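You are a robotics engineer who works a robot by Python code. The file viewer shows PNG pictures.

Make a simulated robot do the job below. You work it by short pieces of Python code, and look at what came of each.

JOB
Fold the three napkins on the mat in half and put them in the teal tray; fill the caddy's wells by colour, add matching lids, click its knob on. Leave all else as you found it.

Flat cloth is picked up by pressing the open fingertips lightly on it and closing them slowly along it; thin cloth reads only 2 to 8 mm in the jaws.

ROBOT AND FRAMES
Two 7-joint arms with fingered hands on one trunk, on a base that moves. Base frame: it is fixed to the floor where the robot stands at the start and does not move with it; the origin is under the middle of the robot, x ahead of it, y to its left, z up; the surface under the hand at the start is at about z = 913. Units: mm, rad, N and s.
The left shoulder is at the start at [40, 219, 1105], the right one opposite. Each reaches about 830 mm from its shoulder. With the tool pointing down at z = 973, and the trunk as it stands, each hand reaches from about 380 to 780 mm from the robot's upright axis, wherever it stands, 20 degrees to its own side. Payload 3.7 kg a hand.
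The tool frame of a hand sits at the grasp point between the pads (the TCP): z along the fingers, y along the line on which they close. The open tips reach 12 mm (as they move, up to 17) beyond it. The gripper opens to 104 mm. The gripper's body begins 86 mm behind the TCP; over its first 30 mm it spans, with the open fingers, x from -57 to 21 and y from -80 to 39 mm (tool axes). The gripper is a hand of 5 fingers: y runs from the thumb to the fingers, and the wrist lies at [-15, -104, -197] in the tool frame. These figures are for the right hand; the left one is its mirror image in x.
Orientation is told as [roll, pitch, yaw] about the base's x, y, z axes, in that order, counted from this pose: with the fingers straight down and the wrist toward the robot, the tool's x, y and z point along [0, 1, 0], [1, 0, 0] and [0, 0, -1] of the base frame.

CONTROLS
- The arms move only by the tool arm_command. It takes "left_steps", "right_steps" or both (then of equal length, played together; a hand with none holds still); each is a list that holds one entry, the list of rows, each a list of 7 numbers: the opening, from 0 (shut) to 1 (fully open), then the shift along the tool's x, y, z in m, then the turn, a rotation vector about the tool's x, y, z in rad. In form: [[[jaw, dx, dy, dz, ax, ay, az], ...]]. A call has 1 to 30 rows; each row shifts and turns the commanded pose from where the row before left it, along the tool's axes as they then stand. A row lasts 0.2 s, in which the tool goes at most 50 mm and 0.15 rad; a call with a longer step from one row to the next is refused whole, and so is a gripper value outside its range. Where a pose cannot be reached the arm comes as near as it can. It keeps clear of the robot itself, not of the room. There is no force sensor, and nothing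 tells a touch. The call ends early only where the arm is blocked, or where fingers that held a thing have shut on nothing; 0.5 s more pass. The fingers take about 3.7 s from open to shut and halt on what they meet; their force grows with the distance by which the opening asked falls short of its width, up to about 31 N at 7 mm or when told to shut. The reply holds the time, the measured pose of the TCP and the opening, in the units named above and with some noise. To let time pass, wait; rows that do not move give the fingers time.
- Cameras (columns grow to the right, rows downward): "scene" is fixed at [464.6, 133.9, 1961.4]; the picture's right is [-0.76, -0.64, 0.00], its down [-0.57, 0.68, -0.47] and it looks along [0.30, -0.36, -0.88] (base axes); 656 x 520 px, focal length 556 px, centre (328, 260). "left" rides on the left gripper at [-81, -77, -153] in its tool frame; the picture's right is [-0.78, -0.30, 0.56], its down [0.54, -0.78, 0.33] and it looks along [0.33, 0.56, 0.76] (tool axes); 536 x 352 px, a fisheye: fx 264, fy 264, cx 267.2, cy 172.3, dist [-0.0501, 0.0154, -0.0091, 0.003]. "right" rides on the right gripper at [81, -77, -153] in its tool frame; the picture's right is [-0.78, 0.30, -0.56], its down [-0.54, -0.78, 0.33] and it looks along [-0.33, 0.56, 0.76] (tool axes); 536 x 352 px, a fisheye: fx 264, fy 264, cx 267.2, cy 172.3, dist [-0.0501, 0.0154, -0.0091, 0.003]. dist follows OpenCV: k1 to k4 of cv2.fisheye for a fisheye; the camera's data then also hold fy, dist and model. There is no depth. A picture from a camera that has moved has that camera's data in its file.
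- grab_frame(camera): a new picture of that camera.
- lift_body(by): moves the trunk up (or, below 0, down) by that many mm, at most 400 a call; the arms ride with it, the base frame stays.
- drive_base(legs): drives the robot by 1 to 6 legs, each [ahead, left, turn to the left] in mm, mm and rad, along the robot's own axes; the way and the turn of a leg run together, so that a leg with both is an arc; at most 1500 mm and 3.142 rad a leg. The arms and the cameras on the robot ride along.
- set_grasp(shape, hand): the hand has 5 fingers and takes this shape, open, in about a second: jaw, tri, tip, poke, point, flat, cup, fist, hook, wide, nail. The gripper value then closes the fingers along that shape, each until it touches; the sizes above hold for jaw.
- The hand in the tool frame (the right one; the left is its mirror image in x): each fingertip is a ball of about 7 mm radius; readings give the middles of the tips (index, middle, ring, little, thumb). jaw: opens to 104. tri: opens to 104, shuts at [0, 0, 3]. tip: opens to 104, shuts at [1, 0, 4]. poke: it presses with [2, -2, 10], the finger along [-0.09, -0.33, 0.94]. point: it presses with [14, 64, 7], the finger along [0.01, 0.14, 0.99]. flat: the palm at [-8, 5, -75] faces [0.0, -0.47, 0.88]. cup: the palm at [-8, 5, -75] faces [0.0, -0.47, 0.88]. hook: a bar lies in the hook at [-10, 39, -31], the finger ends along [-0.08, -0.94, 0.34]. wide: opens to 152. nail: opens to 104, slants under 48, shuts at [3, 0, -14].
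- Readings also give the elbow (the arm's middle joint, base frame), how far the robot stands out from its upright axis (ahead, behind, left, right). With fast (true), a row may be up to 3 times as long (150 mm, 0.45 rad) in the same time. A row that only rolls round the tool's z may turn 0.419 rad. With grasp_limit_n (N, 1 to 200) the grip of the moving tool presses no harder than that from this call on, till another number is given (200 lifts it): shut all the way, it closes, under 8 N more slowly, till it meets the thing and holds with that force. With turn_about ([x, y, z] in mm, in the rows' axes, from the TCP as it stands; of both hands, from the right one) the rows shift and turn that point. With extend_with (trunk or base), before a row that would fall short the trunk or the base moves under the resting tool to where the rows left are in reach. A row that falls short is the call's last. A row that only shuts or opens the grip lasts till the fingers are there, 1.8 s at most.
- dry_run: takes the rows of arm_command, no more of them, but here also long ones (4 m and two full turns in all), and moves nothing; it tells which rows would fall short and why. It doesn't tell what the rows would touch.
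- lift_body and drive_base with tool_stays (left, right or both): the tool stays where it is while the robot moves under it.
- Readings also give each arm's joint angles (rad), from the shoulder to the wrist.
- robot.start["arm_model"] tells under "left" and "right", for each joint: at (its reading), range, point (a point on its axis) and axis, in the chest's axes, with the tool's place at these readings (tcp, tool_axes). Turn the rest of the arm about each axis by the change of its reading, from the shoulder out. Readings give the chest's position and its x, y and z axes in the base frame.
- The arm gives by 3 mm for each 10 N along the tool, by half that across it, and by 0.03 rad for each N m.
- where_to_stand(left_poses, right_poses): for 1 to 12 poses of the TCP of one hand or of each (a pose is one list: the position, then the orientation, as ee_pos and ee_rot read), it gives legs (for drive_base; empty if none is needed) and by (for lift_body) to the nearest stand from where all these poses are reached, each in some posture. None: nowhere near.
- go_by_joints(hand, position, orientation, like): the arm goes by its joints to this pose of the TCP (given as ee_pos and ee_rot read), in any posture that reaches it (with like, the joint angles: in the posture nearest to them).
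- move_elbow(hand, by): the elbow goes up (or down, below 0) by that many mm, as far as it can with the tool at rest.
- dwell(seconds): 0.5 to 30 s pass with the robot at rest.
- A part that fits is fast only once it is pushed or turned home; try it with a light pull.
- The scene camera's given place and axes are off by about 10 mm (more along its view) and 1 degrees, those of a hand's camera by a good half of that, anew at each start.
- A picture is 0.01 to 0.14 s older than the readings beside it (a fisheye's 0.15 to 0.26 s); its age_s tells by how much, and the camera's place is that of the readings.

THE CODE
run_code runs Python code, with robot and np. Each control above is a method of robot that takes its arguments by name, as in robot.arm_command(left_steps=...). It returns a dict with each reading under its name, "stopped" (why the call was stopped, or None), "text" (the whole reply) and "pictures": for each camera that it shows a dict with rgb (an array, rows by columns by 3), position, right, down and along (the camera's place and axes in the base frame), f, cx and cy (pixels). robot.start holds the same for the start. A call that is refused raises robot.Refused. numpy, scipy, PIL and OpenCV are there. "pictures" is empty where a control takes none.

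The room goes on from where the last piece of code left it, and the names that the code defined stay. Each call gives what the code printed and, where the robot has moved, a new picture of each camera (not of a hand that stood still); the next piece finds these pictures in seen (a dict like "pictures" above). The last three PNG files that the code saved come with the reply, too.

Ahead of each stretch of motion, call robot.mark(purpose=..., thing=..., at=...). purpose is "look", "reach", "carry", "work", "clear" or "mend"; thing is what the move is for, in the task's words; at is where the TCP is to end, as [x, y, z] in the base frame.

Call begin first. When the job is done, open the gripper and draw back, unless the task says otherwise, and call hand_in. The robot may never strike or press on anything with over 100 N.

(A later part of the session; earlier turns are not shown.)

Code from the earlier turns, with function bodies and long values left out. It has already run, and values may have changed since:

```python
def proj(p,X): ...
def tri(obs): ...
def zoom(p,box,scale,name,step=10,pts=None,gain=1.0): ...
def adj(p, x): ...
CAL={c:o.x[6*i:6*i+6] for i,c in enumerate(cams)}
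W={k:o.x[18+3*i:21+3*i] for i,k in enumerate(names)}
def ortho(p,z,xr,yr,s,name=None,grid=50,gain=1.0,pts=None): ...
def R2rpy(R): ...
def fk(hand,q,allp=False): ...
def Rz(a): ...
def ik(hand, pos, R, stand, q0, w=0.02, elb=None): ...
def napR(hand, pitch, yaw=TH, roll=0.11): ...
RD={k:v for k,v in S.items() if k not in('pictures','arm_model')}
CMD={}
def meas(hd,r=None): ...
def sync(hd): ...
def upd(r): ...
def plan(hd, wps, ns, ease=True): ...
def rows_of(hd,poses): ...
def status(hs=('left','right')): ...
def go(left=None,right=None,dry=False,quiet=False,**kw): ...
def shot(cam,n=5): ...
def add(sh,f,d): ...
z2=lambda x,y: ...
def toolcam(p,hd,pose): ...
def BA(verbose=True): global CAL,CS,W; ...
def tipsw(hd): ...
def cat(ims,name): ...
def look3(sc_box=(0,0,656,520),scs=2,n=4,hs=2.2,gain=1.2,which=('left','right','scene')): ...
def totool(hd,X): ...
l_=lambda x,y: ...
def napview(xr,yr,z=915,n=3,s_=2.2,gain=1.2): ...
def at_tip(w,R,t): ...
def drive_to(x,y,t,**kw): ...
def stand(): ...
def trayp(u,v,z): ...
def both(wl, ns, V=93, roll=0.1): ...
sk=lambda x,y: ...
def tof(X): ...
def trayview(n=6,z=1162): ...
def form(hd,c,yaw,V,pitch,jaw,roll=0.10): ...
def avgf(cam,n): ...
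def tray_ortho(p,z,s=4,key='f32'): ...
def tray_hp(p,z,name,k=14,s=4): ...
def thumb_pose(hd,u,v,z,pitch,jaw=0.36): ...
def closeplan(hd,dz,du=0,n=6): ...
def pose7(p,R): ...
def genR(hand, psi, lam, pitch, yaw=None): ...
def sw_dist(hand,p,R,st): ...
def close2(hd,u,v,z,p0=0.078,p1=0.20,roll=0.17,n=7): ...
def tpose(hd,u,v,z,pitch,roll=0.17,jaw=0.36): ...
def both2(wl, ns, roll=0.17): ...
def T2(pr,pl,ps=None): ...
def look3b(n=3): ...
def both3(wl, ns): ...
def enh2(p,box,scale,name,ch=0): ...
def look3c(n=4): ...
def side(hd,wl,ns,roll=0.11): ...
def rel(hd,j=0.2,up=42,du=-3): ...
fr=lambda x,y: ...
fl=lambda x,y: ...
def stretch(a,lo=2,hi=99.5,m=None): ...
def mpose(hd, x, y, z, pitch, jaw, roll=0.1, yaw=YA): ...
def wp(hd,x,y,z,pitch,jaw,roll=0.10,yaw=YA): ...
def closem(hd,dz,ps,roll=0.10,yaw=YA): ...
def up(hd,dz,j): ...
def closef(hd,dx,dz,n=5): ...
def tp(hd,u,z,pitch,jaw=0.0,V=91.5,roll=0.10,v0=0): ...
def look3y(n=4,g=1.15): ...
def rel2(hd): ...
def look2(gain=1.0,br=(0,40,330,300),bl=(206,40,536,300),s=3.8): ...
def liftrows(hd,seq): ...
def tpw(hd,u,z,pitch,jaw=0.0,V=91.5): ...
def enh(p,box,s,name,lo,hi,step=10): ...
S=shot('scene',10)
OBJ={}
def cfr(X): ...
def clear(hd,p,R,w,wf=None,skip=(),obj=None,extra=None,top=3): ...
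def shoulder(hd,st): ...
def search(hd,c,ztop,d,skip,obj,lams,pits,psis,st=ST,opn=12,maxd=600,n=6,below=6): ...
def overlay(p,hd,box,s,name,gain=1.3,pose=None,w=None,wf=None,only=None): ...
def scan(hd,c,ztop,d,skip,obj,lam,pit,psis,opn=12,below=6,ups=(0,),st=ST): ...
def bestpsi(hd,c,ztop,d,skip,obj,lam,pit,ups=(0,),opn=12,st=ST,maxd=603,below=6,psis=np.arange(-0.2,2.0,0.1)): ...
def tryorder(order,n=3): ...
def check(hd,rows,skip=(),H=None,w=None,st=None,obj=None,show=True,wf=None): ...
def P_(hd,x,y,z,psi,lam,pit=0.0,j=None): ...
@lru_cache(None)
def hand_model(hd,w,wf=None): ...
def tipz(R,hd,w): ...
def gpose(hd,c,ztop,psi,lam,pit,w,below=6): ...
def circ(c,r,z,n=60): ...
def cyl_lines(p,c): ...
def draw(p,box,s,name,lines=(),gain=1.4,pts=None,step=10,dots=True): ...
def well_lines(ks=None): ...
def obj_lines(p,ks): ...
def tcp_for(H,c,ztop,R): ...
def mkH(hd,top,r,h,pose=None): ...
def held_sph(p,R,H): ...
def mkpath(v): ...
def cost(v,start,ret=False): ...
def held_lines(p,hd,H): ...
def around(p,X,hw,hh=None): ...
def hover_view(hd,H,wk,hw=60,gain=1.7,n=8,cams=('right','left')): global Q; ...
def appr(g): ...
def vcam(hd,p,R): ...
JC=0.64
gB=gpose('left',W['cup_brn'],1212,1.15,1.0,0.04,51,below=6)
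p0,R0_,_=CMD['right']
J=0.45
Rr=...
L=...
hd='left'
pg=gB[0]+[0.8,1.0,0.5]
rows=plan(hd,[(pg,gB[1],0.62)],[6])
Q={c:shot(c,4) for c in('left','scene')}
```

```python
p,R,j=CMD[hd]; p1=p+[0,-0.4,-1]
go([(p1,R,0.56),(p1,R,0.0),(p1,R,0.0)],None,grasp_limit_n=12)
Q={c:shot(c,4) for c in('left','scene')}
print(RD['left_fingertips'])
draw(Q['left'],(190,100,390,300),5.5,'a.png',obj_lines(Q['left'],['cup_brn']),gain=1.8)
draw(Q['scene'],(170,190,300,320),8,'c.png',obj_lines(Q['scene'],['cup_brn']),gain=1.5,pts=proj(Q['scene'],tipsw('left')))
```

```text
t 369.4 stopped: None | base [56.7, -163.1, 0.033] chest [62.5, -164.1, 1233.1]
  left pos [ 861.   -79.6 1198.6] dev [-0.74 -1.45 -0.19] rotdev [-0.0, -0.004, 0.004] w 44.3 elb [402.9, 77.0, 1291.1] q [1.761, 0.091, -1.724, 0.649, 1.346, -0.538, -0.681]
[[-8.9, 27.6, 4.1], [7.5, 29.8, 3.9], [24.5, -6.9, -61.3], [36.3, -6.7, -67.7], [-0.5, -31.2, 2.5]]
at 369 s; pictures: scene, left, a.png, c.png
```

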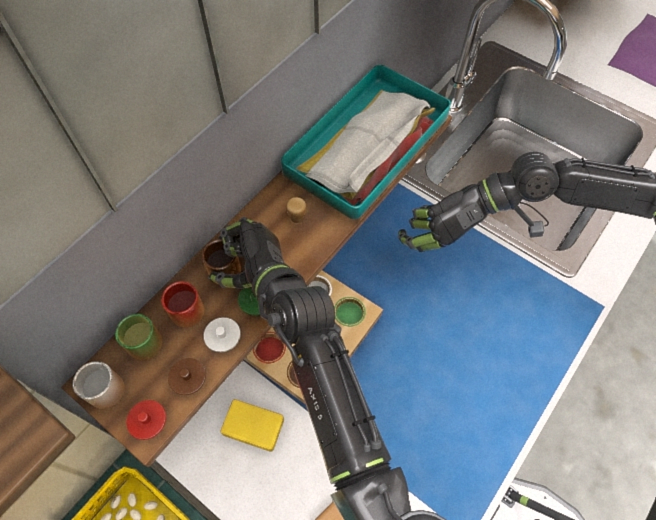

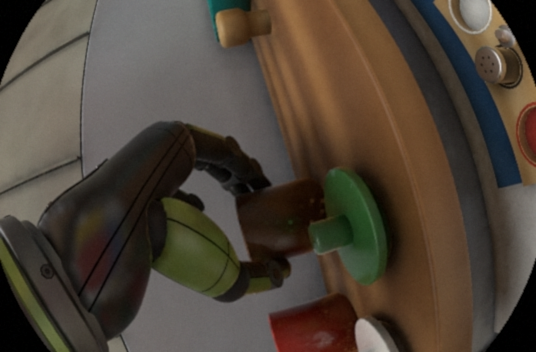

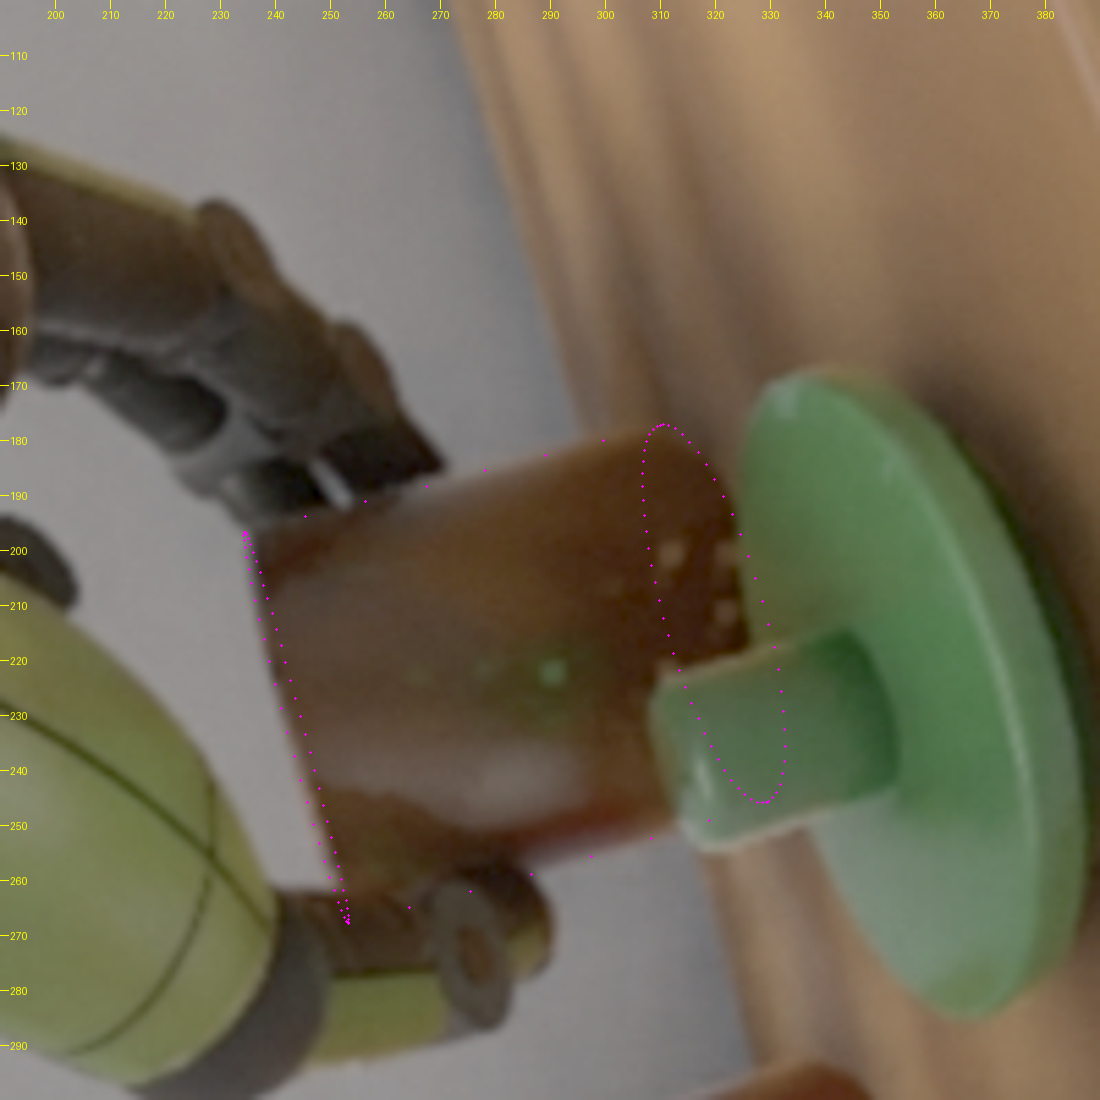

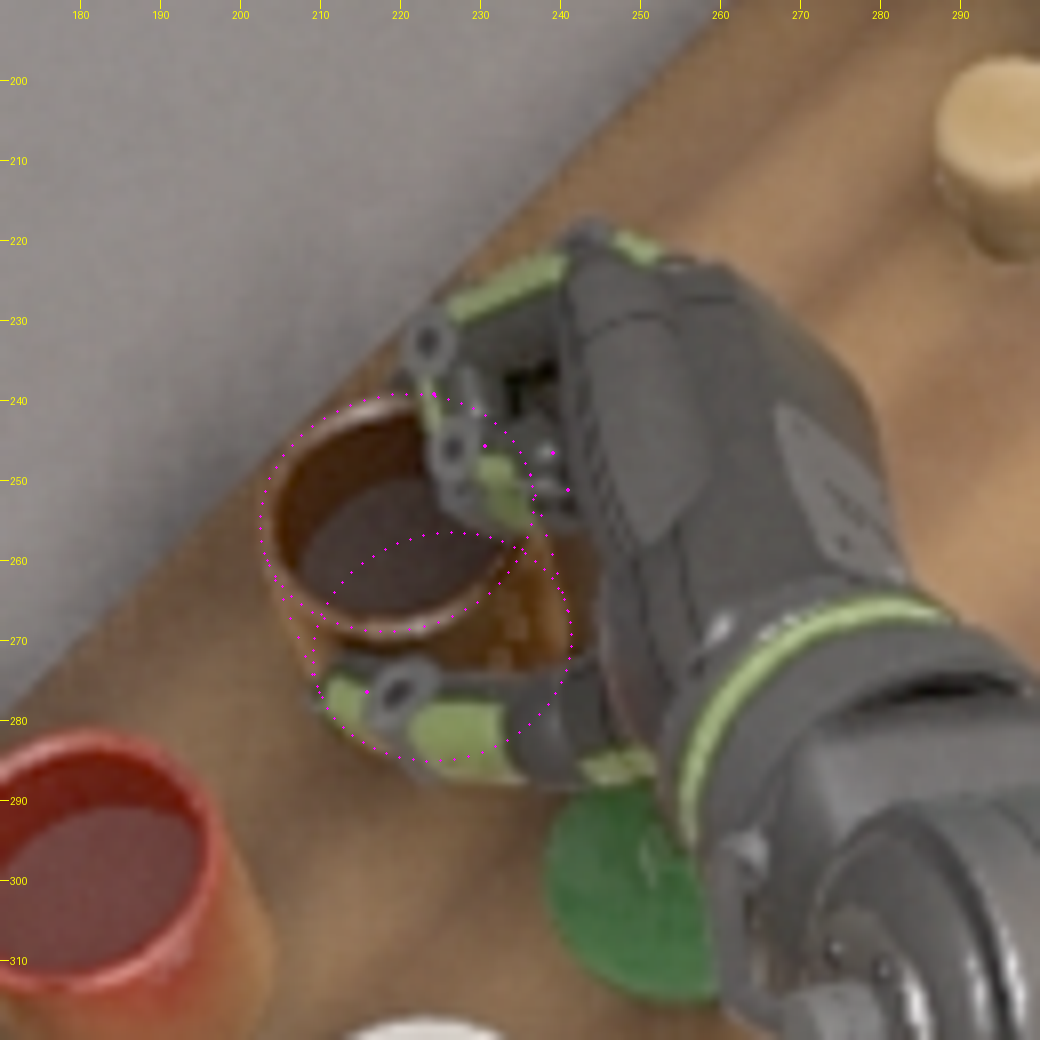

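```python
def yawR(R,d): return Rz(d)@R
def cup_carry(it,psi0,psi1,wps_fn,ns,doff=(0.8,1.2),hover=6):
    pass
H=mkH(hd,[863.6,-77.5,1212],25.5,55)
p0,R0_,_=CMD[hd]; Rf=yawR(R0_,-(1.7-1.15))
pf=tcp_for(H,W['w_brn']+[0.8,1.2,0],941.5+7+55,Rf); print(pf)
wps=[(p0+[-2,0,22],R0_,0),(p0+[-22,-2,41],yawR(R0_,-.03),0),([770,-80,1242],yawR(R0_,-.15),0),([708,-79,1228],yawR(R0_,-.28),0),([692,-78,1160],yawR(R0_,-.38),0),([698,-77,1060],yawR(R0_,-.5),0),(pf,Rf,0)]
rows=plan(hd,wps,[3,3,4,4,4,5,6]); o=check(hd,rows,skip=('cup_brn',),H=H,w=46,show=False); print([x[2] for x in o])
r=go(rows,None,dry=True)
```

```text
[705.4  -78.13 990.11]
left min clear (2.2, 'shelf', 'held') max reach 595
[(2.2, 'shelf', 'held'), (8.8, 'shelf', 'held'), (17.7, 'shelf', 'held'), (24.5, 'lid_grn', 'held'), (26.4, 'lid_grn', 'held'), (27.8, 'lid_grn', 'held'), (19.9, 'lid_grn', 'held'), (17.3, 'lid_grn', 'held'), (17.9, 'lid_grn', 'held'), (17.8, 'lid_grn', 'held'), (17.2, 'lid_grn', 'held'), (20.2, 'lid_grn', 'held'), (26.8, 'lid_grn', 'held'), (29.9, 'lid_grn', 'held'), (26.1, 'shelf', 'held'), (22.2, 'shelf', 'held'), (23.7, 'shelf', 'held'), (26.0, 'shelf', 'held'), (26.1, 'shelf', 'held'), (25.6, 'shelf', 'held'), (31.5, 'shelf', 'held'), (46.5, 'shelf', 'held'), (50.3, 'sh_yel', 'held'), (41.2, 'sh_yel', 'held'), (36.3, 'sh_yel', 'held'), (29.9, 'sh_yel', 'index'), (17.9, 'caddy', 'held'), (9.5, 'caddy', 'held'), (6.4, 'caddy', 'held')]
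left 29 rows, max step 21.7 0.035
every row is in reach
left fingertips at the last pose, as now bent (base frame): [[701.0, -108.0, 981.0], [710.0, -110.0, 995.0], [667.0, -67.0, 1043.0], [668.0, -67.0, 1056.0], [710.0, -49.0, 986.0]]
at 369 s; pictures: scene
```

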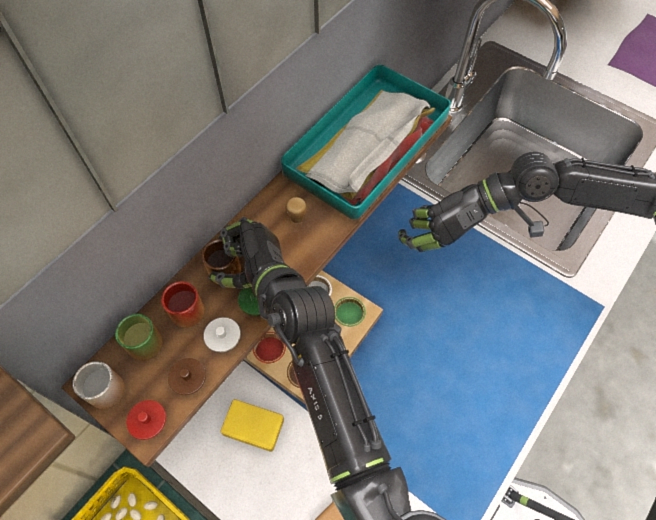

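```python
ortho(S,914,(420,820),(-100,250),3,'a.png',grid=20,gain=1.1)
zoom(Q['right'],(150,0,330,120),6,'b.png',gain=1.4) if 'right' in Q else None
Qr=shot('right',6); zoom(Qr,(120,0,330,120),6,'b.png',gain=1.3,pts=[proj(Qr,[x,y,914]) for x in(480,540) for y in(-15,50)])
zoom(robot.start['pictures']['left'],(0,0,536,352),2.2,'c.png',gain=1.3,step=50)
```

```text
at 369 s; pictures: a.png, b.png, c.png
```

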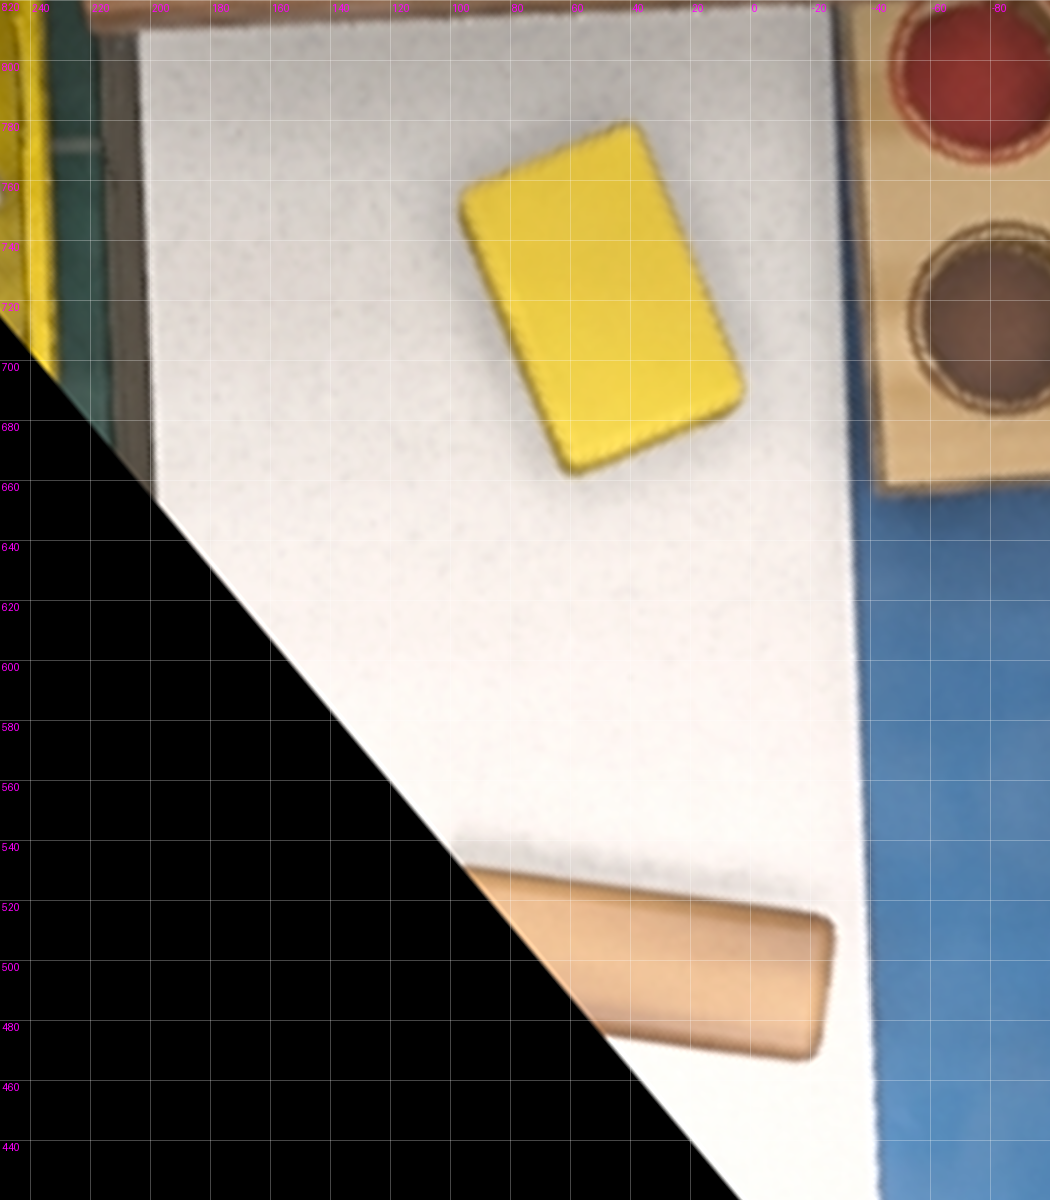

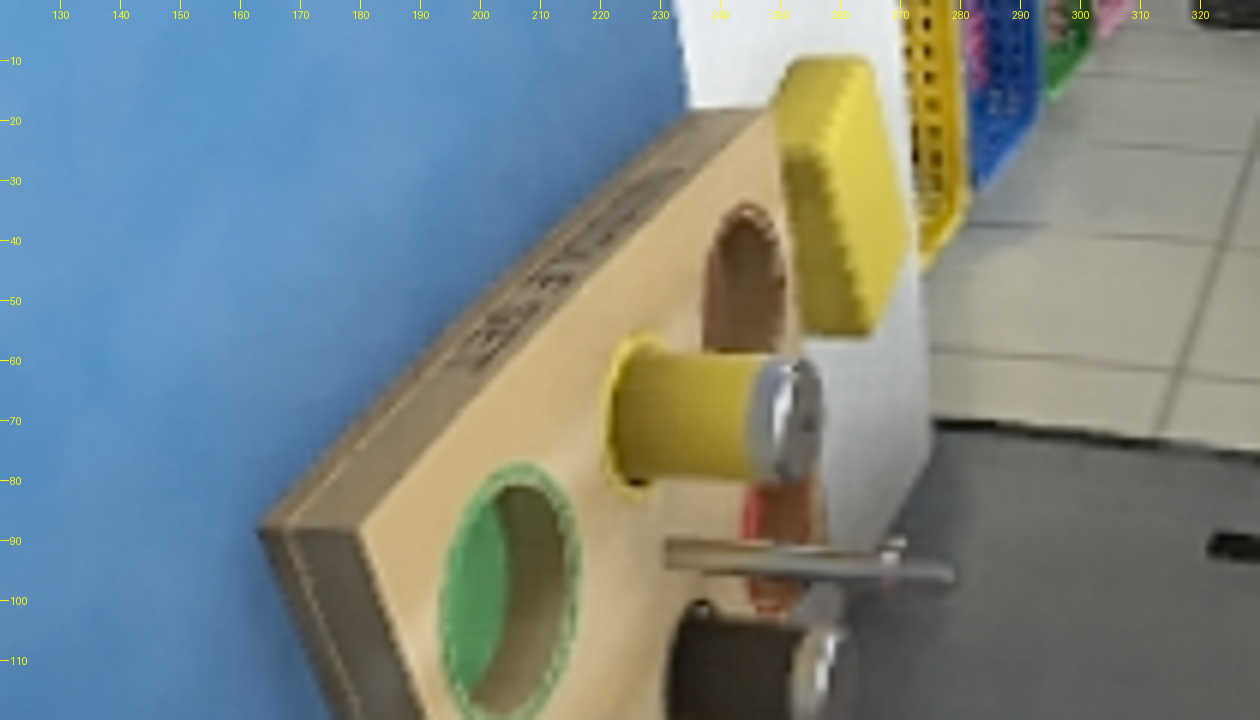

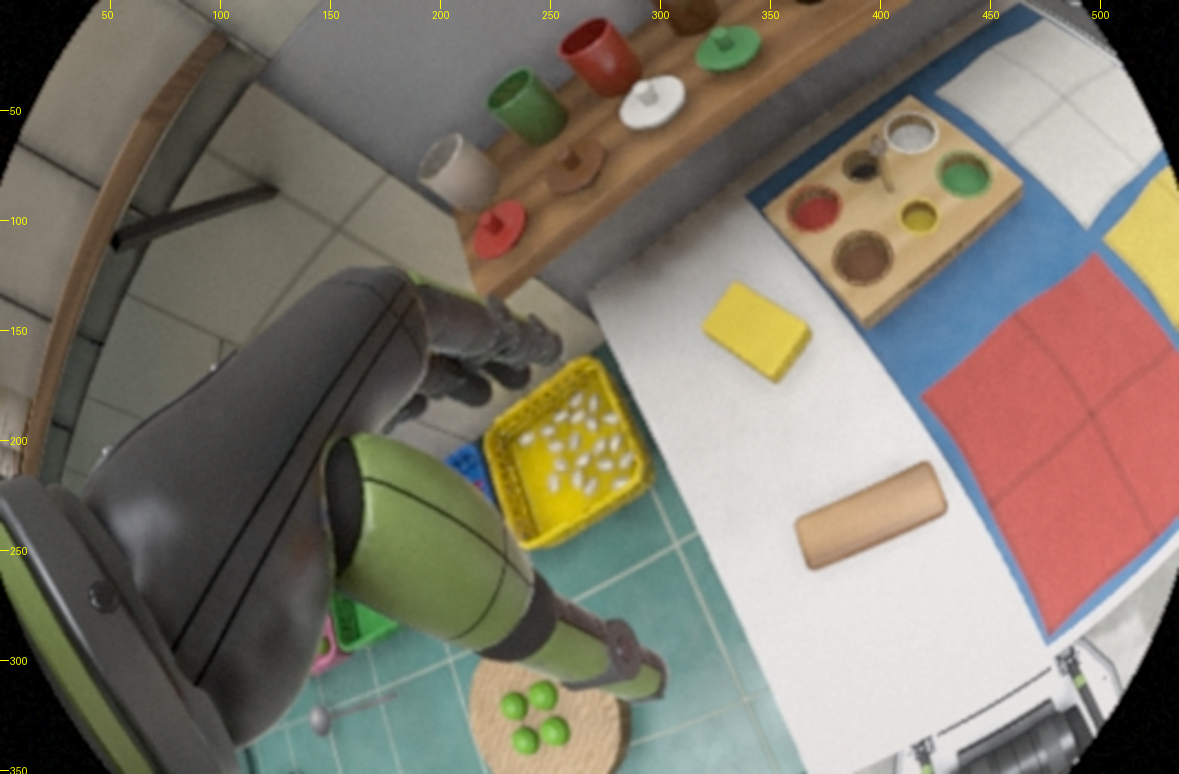

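```python
L0=adj(robot.start['pictures']['left'],CAL['left'])
for nm,xy,px in[('brush far',(514,-26),(422.5,210.5)),('brush near',(467,-21),(430.5,232.5)),('sponge',(689,2),(368.5,151))]:
    X=tri([(S,proj(S,[*xy,914])),(L0,px)]); print(nm,np.round(X[0],1),X[1])
OBJ['brush']=[(490+0.12*(y+0),y,28,910,965) for y in range(0,110,15)]
OBJ['sponge']=[(700,45,38,910,945),(740,60,38,910,945)]
for ps in(1.45,1.5,1.55,1.6,1.7,1.8):
    Rf=yawR(R0_,-(ps-1.15)); pz=tcp_for(H,W['w_brn'],977,Rf); print(ps,clear(hd,pz,Rf,58,None,('cup_brn','caddy'),top=3),np.round(pz+Rf@[-82,-82,-160]))
```

```text
brush far [513.5 -23.7 929.4] [array([ 0. , -0.1]), array([-0.,  0.])]
brush near [467.4 -15.5 950.6] [array([-0.,  0.]), array([ 0., -0.])]
sponge [687.2   4.5 919.9] [array([-0.4,  1. ]), array([ 0.5, -0.7])]
1.45 [(-7.4, 'brush', 'cam'), (5.4, 'sh_yel', 'middle'), (33.6, 'counter', 'index')] [515. -27. 978.]
1.5 [(-9.3, 'brush', 'cam'), (6.3, 'sh_yel', 'middle'), (33.6, 'counter', 'index')] [518. -18. 978.]
1.55 [(-9.6, 'brush', 'cam'), (7.3, 'sh_yel', 'middle'), (33.6, 'counter', 'index')] [521.  -8. 978.]
1.6 [(-8.6, 'brush', 'cam'), (8.7, 'sh_yel', 'middle'), (33.6, 'counter', 'index')] [525.   1. 978.]
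1.7 [(-4.4, 'brush', 'cam'), (11.6, 'sh_yel', 'middle'), (33.6, 'counter', 'index')] [534.  19. 978.]
1.8 [(2.2, 'brush', 'cam'), (13.9, 'sh_yel', 'middle'), (33.6, 'counter', 'index')] [544.  36. 978.]
at 369 s; pictures: none, as the robot has not moved
```

```python
OBJ['brush']=[(490+0.12*(y+0),y,28,910,958) for y in range(0,110,15)]
Rf=yawR(R0_,-(1.85-1.15))
pf=tcp_for(H,W['w_brn']+[0.8,1.2,0],941.5+7+55,Rf); print(pf)
wps=[(p0+[-2,0,22],R0_,0),(p0+[-22,-2,41],yawR(R0_,-.03),0),([770,-80,1242],yawR(R0_,-.18),0),([708,-79,1228],yawR(R0_,-.35),0),([692,-78,1160],yawR(R0_,-.5),0),([698,-77,1060],yawR(R0_,-.65),0),(pf,Rf,0)]
rows=plan(hd,wps,[3,3,4,4,4,5,6]); o=check(hd,rows,skip=('cup_brn',),H=H,w=46,show=False); print([x[2] for x in o][-6:]); print(clear(hd,pf-[0,0,27],Rf,58,None,('cup_brn','caddy'),top=3))
robot.mark(purpose='carry',thing='brown cup',at=[float(pf[0]),float(pf[1]),964.0])
go(rows,None); hover_view(hd,H,'brn',hw=70,cams=('left','right','scene'))
```

```text
[705.38 -77.63 990.11]
left min clear (2.2, 'shelf', 'held') max reach 595
[(40.4, 'sh_yel', 'held'), (35.4, 'sh_yel', 'held'), (30.2, 'caddy', 'held'), (17.9, 'caddy', 'held'), (9.5, 'caddy', 'held'), (6.4, 'caddy', 'held')]
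[(10.7, 'brush', 'cam'), (15.7, 'sh_yel', 'middle'), (33.1, 'counter', 'index')]
t 376.3 stopped: None | base [56.7, -163.1, 0.033] chest [62.1, -163.1, 1233.2]
  left pos [706.2 -79.2 989.4] dev [ 0.82 -1.57 -0.71] rotdev [-0.0, -0.002, 0.004] w 44.3 elb [338.9, 236.1, 1145.9] q [1.227, 0.627, -1.428, 1.36, 2.012, -0.401, -1.948]
at 376 s; pictures: scene, left, a.png, b.png, c.png
```

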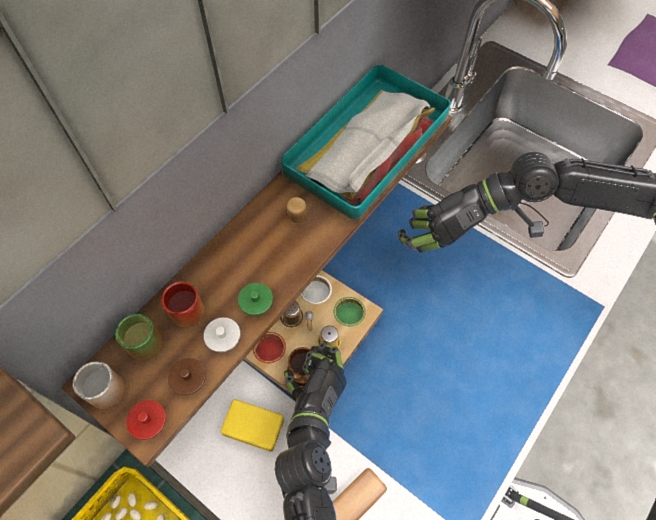

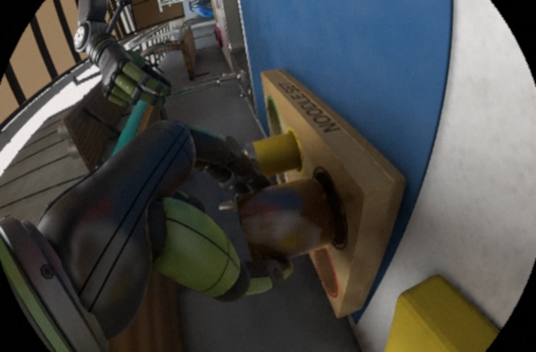

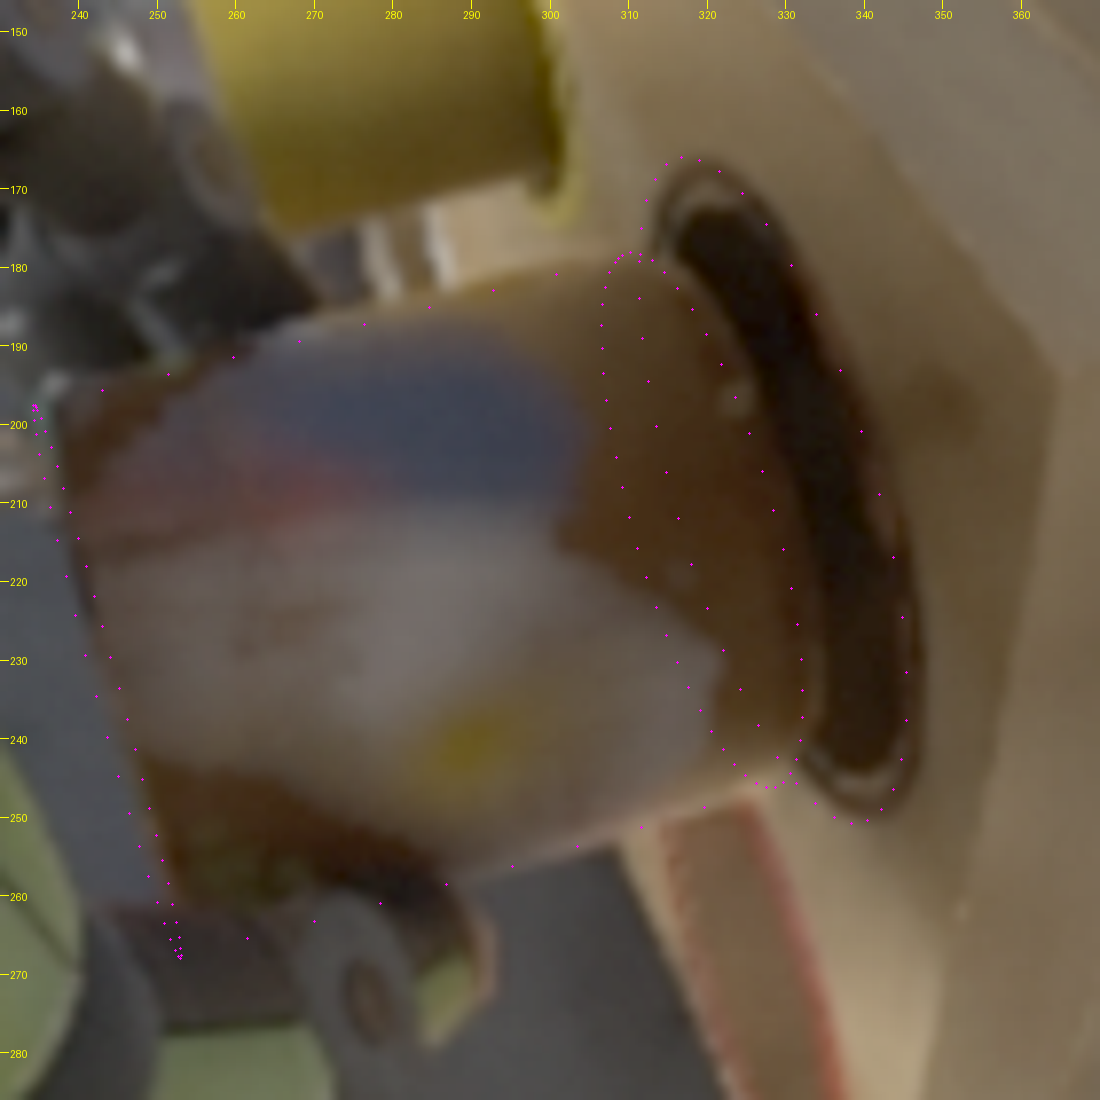

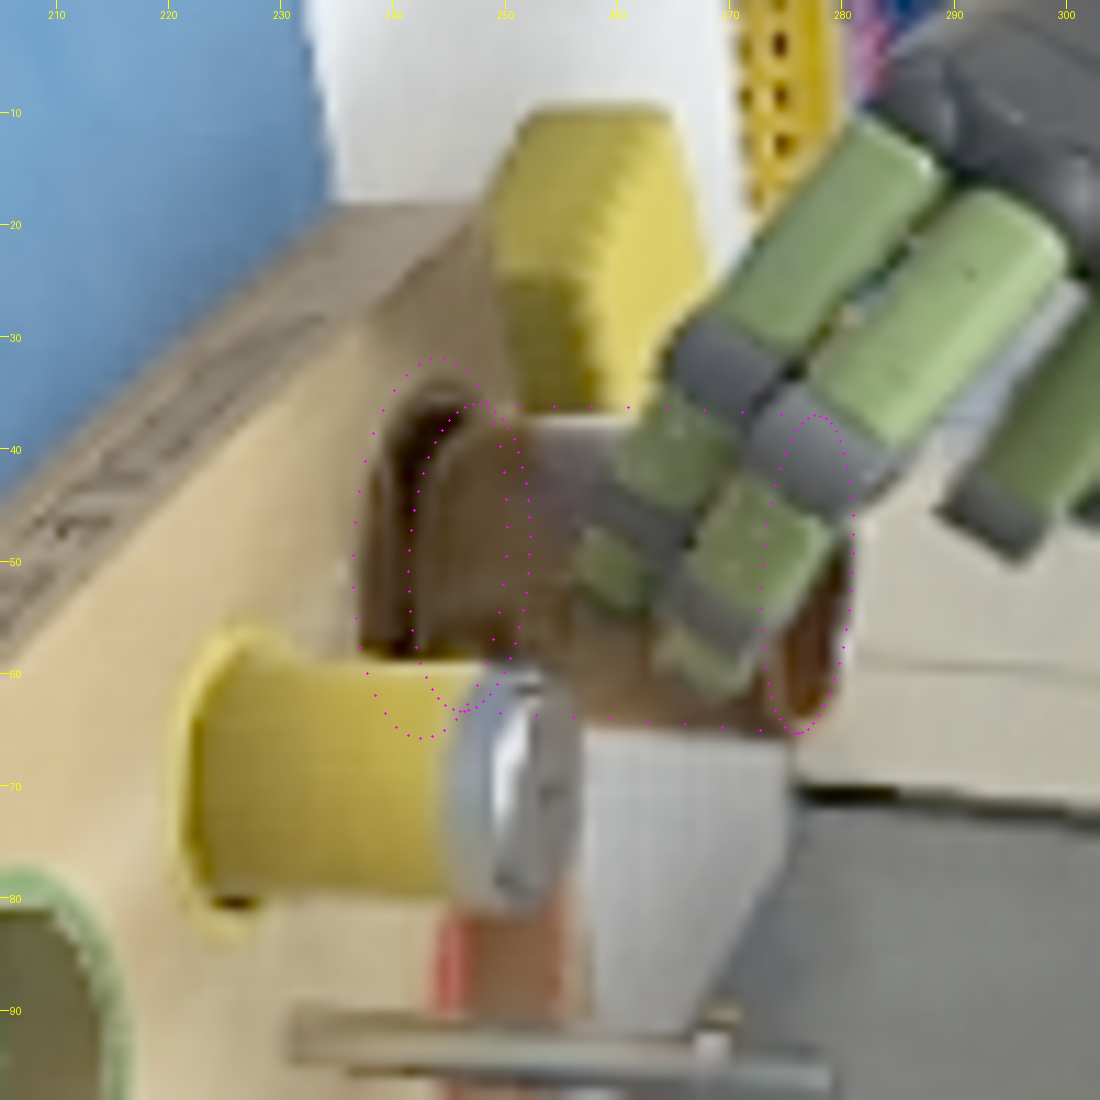

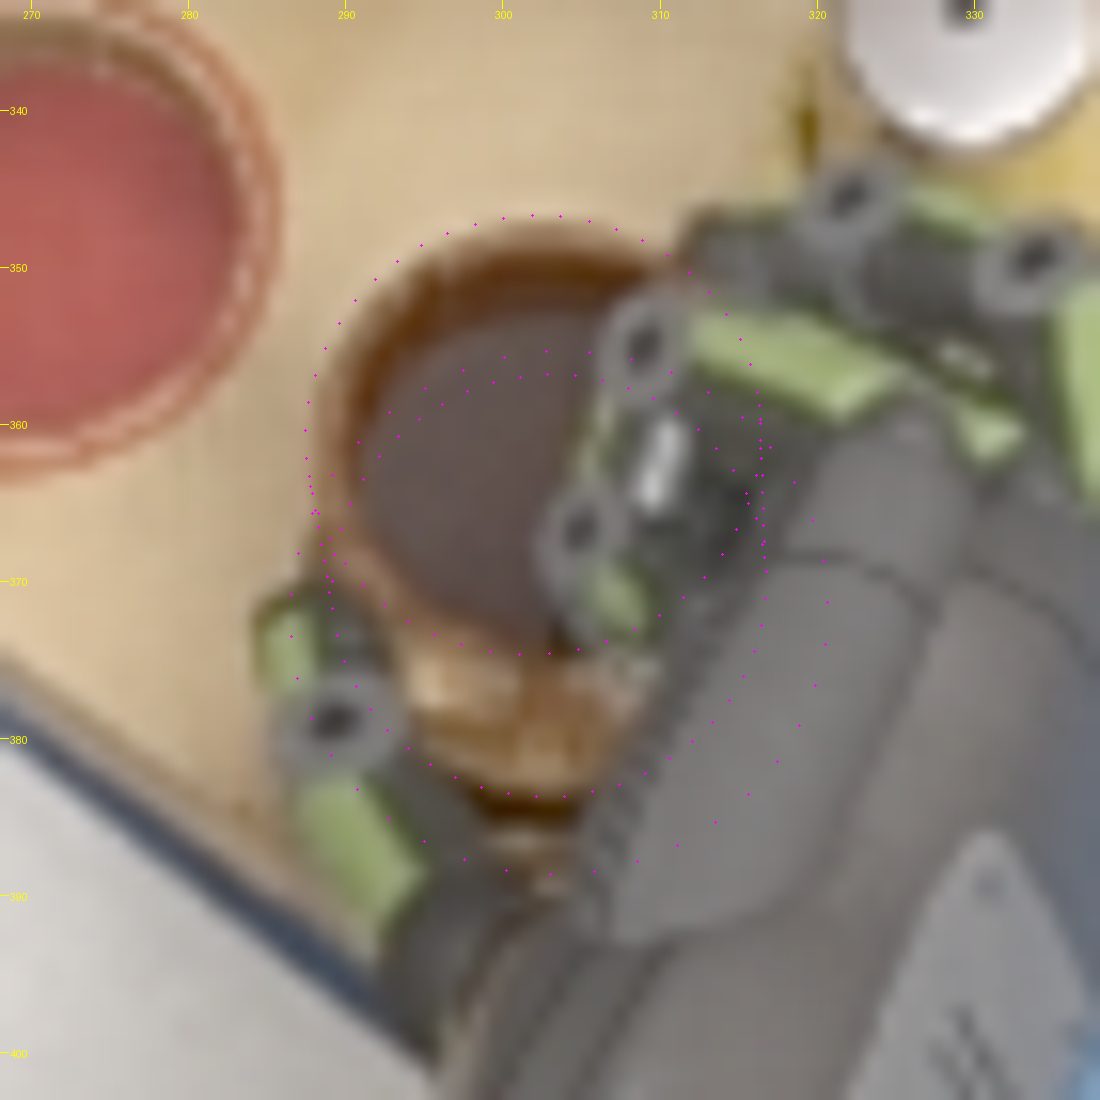

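```python
def insert(hd,dxy,d1,d2,lim=1.5):
    p,R,_=CMD[hd]; p1=p+[dxy[0],dxy[1],0]; z0=meas(hd)[0][2]-p[2]
    a=plan(hd,[(p1+[0,0,-3],R,0),(p1+[0,0,-d1],R,0)],[2,3]); go(*( (a,None) if hd=='left' else (None,a)))
    dz=meas(hd)[0][2]-CMD[hd][0][2]-z0
    if dz<lim:
        a=plan(hd,[(p1+[0,0,-d2],R,0)],[4]); go(*( (a,None) if hd=='left' else (None,a)))
    else: print('caught',dz)
insert(hd,(-0.6,0.4),14,27)
hover_view(hd,H,'brn',hw=70,cams=('left','right'))
```

```text
t 377.8 stopped: None | base [56.7, -163.1, 0.033] chest [62.1, -163.1, 1233.2]
  left pos [704.7 -78.9 974.9] dev [-0.08 -1.67 -1.21] rotdev [0.0, -0.0, 0.004] w 44.2 elb [337.0, 233.9, 1135.1] q [1.185, 0.618, -1.405, 1.346, 2.014, -0.398, -1.986]
t 378.7 stopped: None | base [56.7, -163.1, 0.033] chest [61.7, -163.3, 1233.3]
  left pos [705.4 -79.  964.5] dev [ 0.62 -1.77  1.39] rotdev [-0.003, -0.003, 0.006] w 44.0 elb [335.1, 230.0, 1127.1] q [1.154, 0.606, -1.382, 1.325, 2.019, -0.4, -2.023]
at 379 s; pictures: scene, left, a.png, b.png
```

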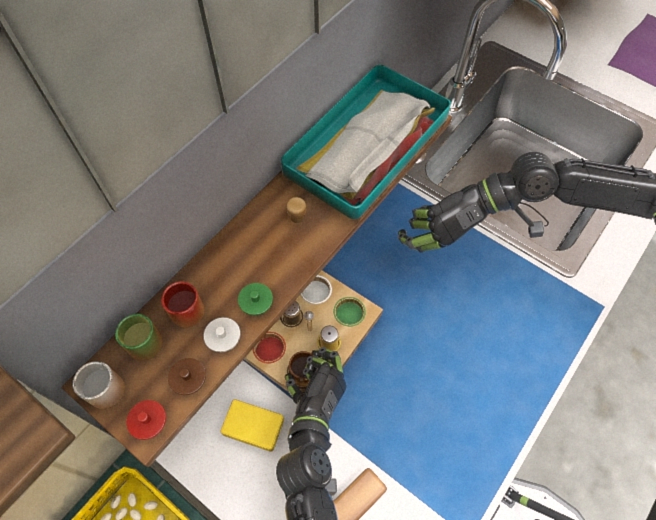

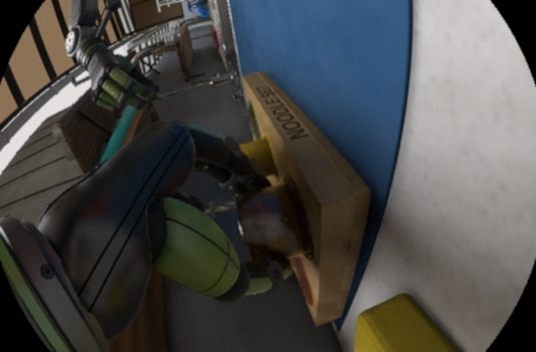

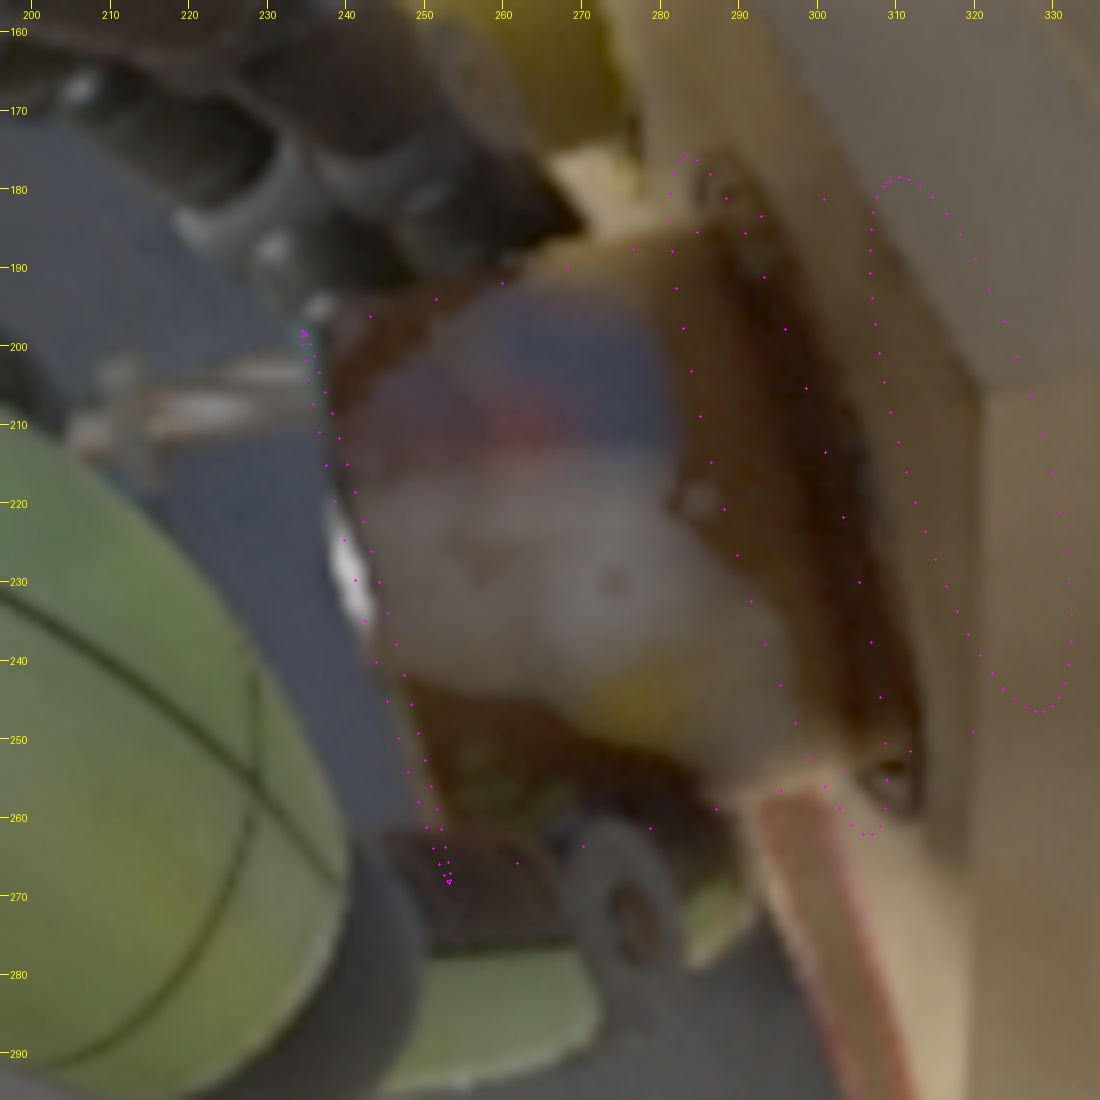

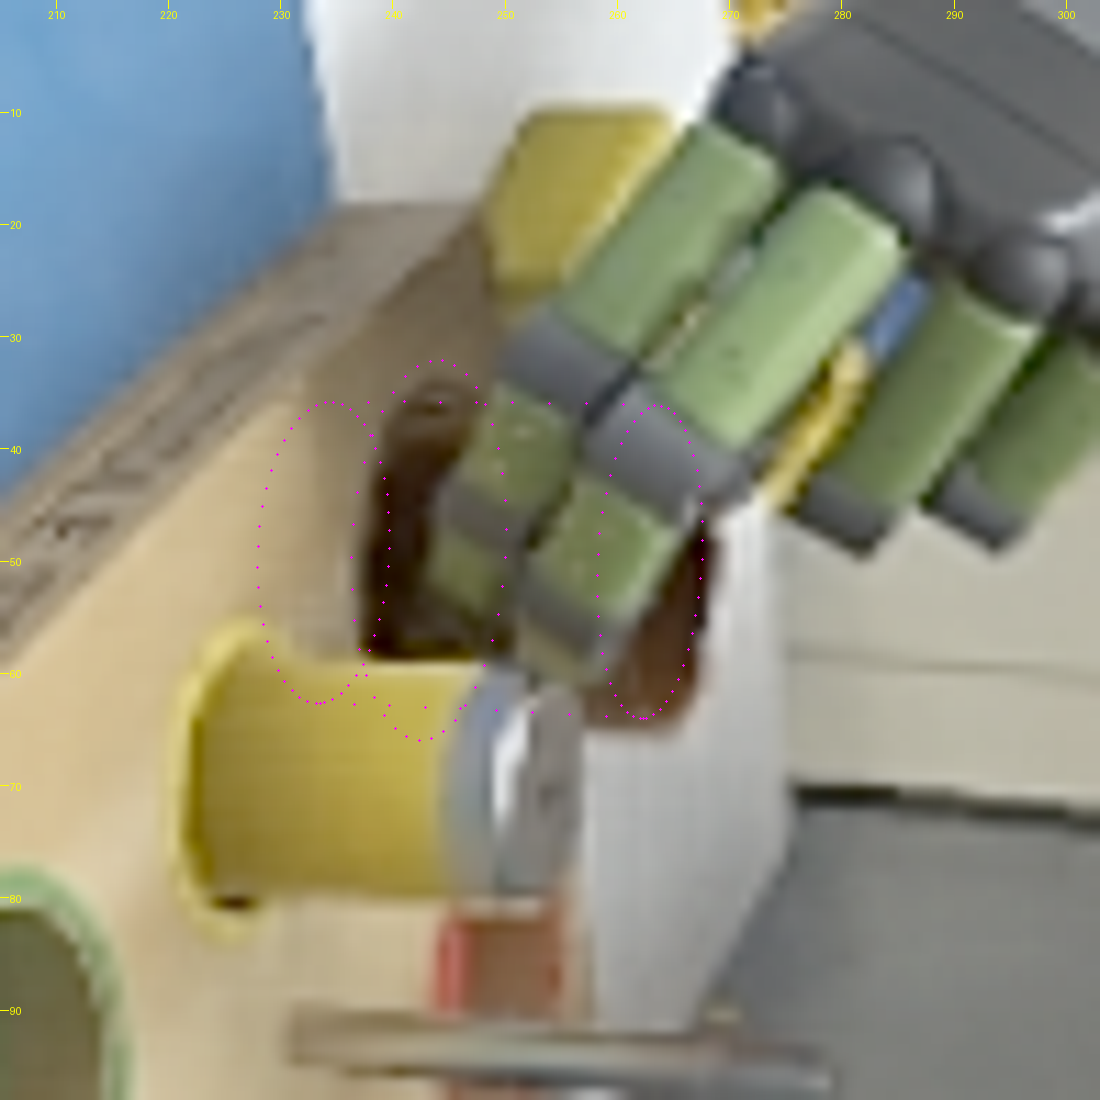

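```python
OBJ['cup_brn']=[(*W['w_brn'][:2],25.5,922,978)]
def leave_to(hd,wps,ns,J,upd_=(0,0,26)):
    p0,R0_,_=CMD[hd]; first=[(p0,R0_,J)]; CMD[hd]=(p0,R0_,J)
    rows=plan(hd,wps,ns); o=check(hd,rows,show=False); print([x[2] for x in o]); CMD[hd]=(p0,R0_,0.0)
    return first+rows
gR=gpose(hd,W['cup_red'],1212,1.05,0.93,0.08,51,below=6.5); print(gR[0],tipz(gR[1],hd,51),clear(hd,*gR,65,None,('cup_red',)),sw_dist(hd,*gR,stand()))
p0,R0_,_=CMD[hd]
rows=leave_to(hd,[(p0+[-3,1,30],R0_,0.6),P_(hd,685,-66,1075,1.65,.98,.05,.62),P_(hd,685,-48,1165,1.35,.95,.07,JC),P_(hd,735,-35,1228,1.12,.93,.08,JC),(gR[0]+appr(gR)*50+[0,0,16],gR[1],JC)],[3,4,4,4,5],0.58)
r=go(rows,None,dry=True)
```

```text
[ 854.27    9.67 1198.09] [np.float64(-6.680004337618114), np.float64(7.405044943391823), np.float64(-4.384993354887118)] [(18.3, 'cup_grn', 'thumb'), (27.5, 'shelf', 'index'), (27.7, 'wall', 'middle')] 581.3628101810095
left min clear (3.6, 'cup_brn', 'middle') max reach 543
[(3.6, 'cup_brn', 'middle'), (4.2, 'cup_brn', 'middle'), (5.1, 'cup_brn', 'index'), (12.7, 'cup_brn', 'index'), (28.9, 'cup_brn', 'index'), (49.8, 'cup_brn', 'index'), (66.9, 'shelf', 'little'), (56.6, 'shelf', 'middle'), (44.0, 'shelf', 'middle'), (39.5, 'shelf', 'middle'), (36.9, 'shelf', 'middle'), (39.2, 'shelf', 'middle'), (41.7, 'shelf', 'index'), (45.0, 'lid_grn', 'index'), (42.6, 'lid_grn', 'index'), (32.9, 'lid_grn', 'index'), (27.2, 'lid_grn', 'index'), (26.1, 'lid_wht', 'thumb'), (21.4, 'lid_wht', 'thumb'), (20.8, 'lid_wht', 'thumb')]
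left 21 rows, max step 24.4 0.08
every row is in reach
left fingertips at the last pose, as now bent (base frame): [[824.0, -42.0, 1207.0], [832.0, -35.0, 1221.0], [773.0, -28.0, 1272.0], [773.0, -24.0, 1285.0], [795.0, 12.0, 1209.0]]
at 379 s; pictures: scene
```

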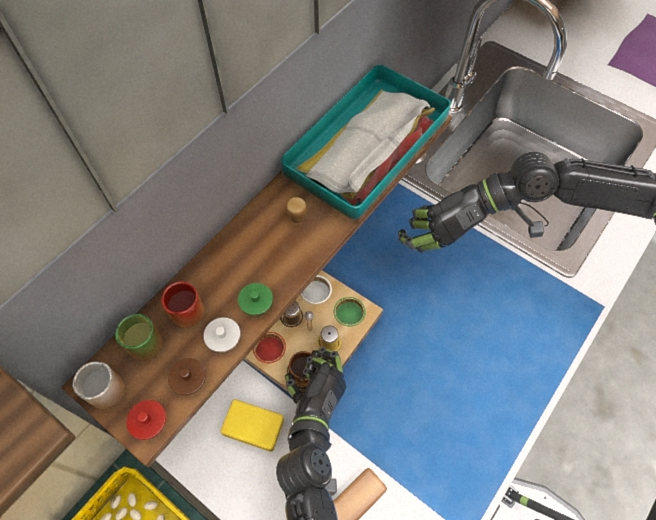

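```python
robot.mark(purpose='clear',thing='brown cup',at=[685,-66,1075])
go(rows[:8],None,quiet=True)
robot.mark(purpose='reach',thing='red cup',at=[float(x) for x in gR[0]])
go(rows[8:],None)
def pre_view(k):
    global Q
    Q={c:shot(c,5) for c in('left','right','scene')}
    draw(Q['left'],around(Q['left'],W[k]-[0,0,25],90),5.5,'a.png',obj_lines(Q['left'],[k]),gain=1.8)
    draw(Q['right'],(170,20,310,180),6.5,'b.png',obj_lines(Q['right'],[c for c in OBJ if c[:3]=='cup' and OBJ[c][0][4]<1100]),gain=1.5)
pre_view('cup_red')
```

```text
t 385.8 stopped: None | base [56.7, -163.1, 0.033] chest [62.2, -163.6, 1232.1]
  left pos [ 809.5  -16.1 1213.2] dev [-0.95 -1.7  -0.89] rotdev [0.003, -0.001, 0.0] w 67.0 elb [383.0, 171.0, 1287.2] q [1.752, 0.396, -1.541, 1.11, 1.035, -0.757, -0.374]
at 386 s; pictures: scene, left, a.png, b.png
```

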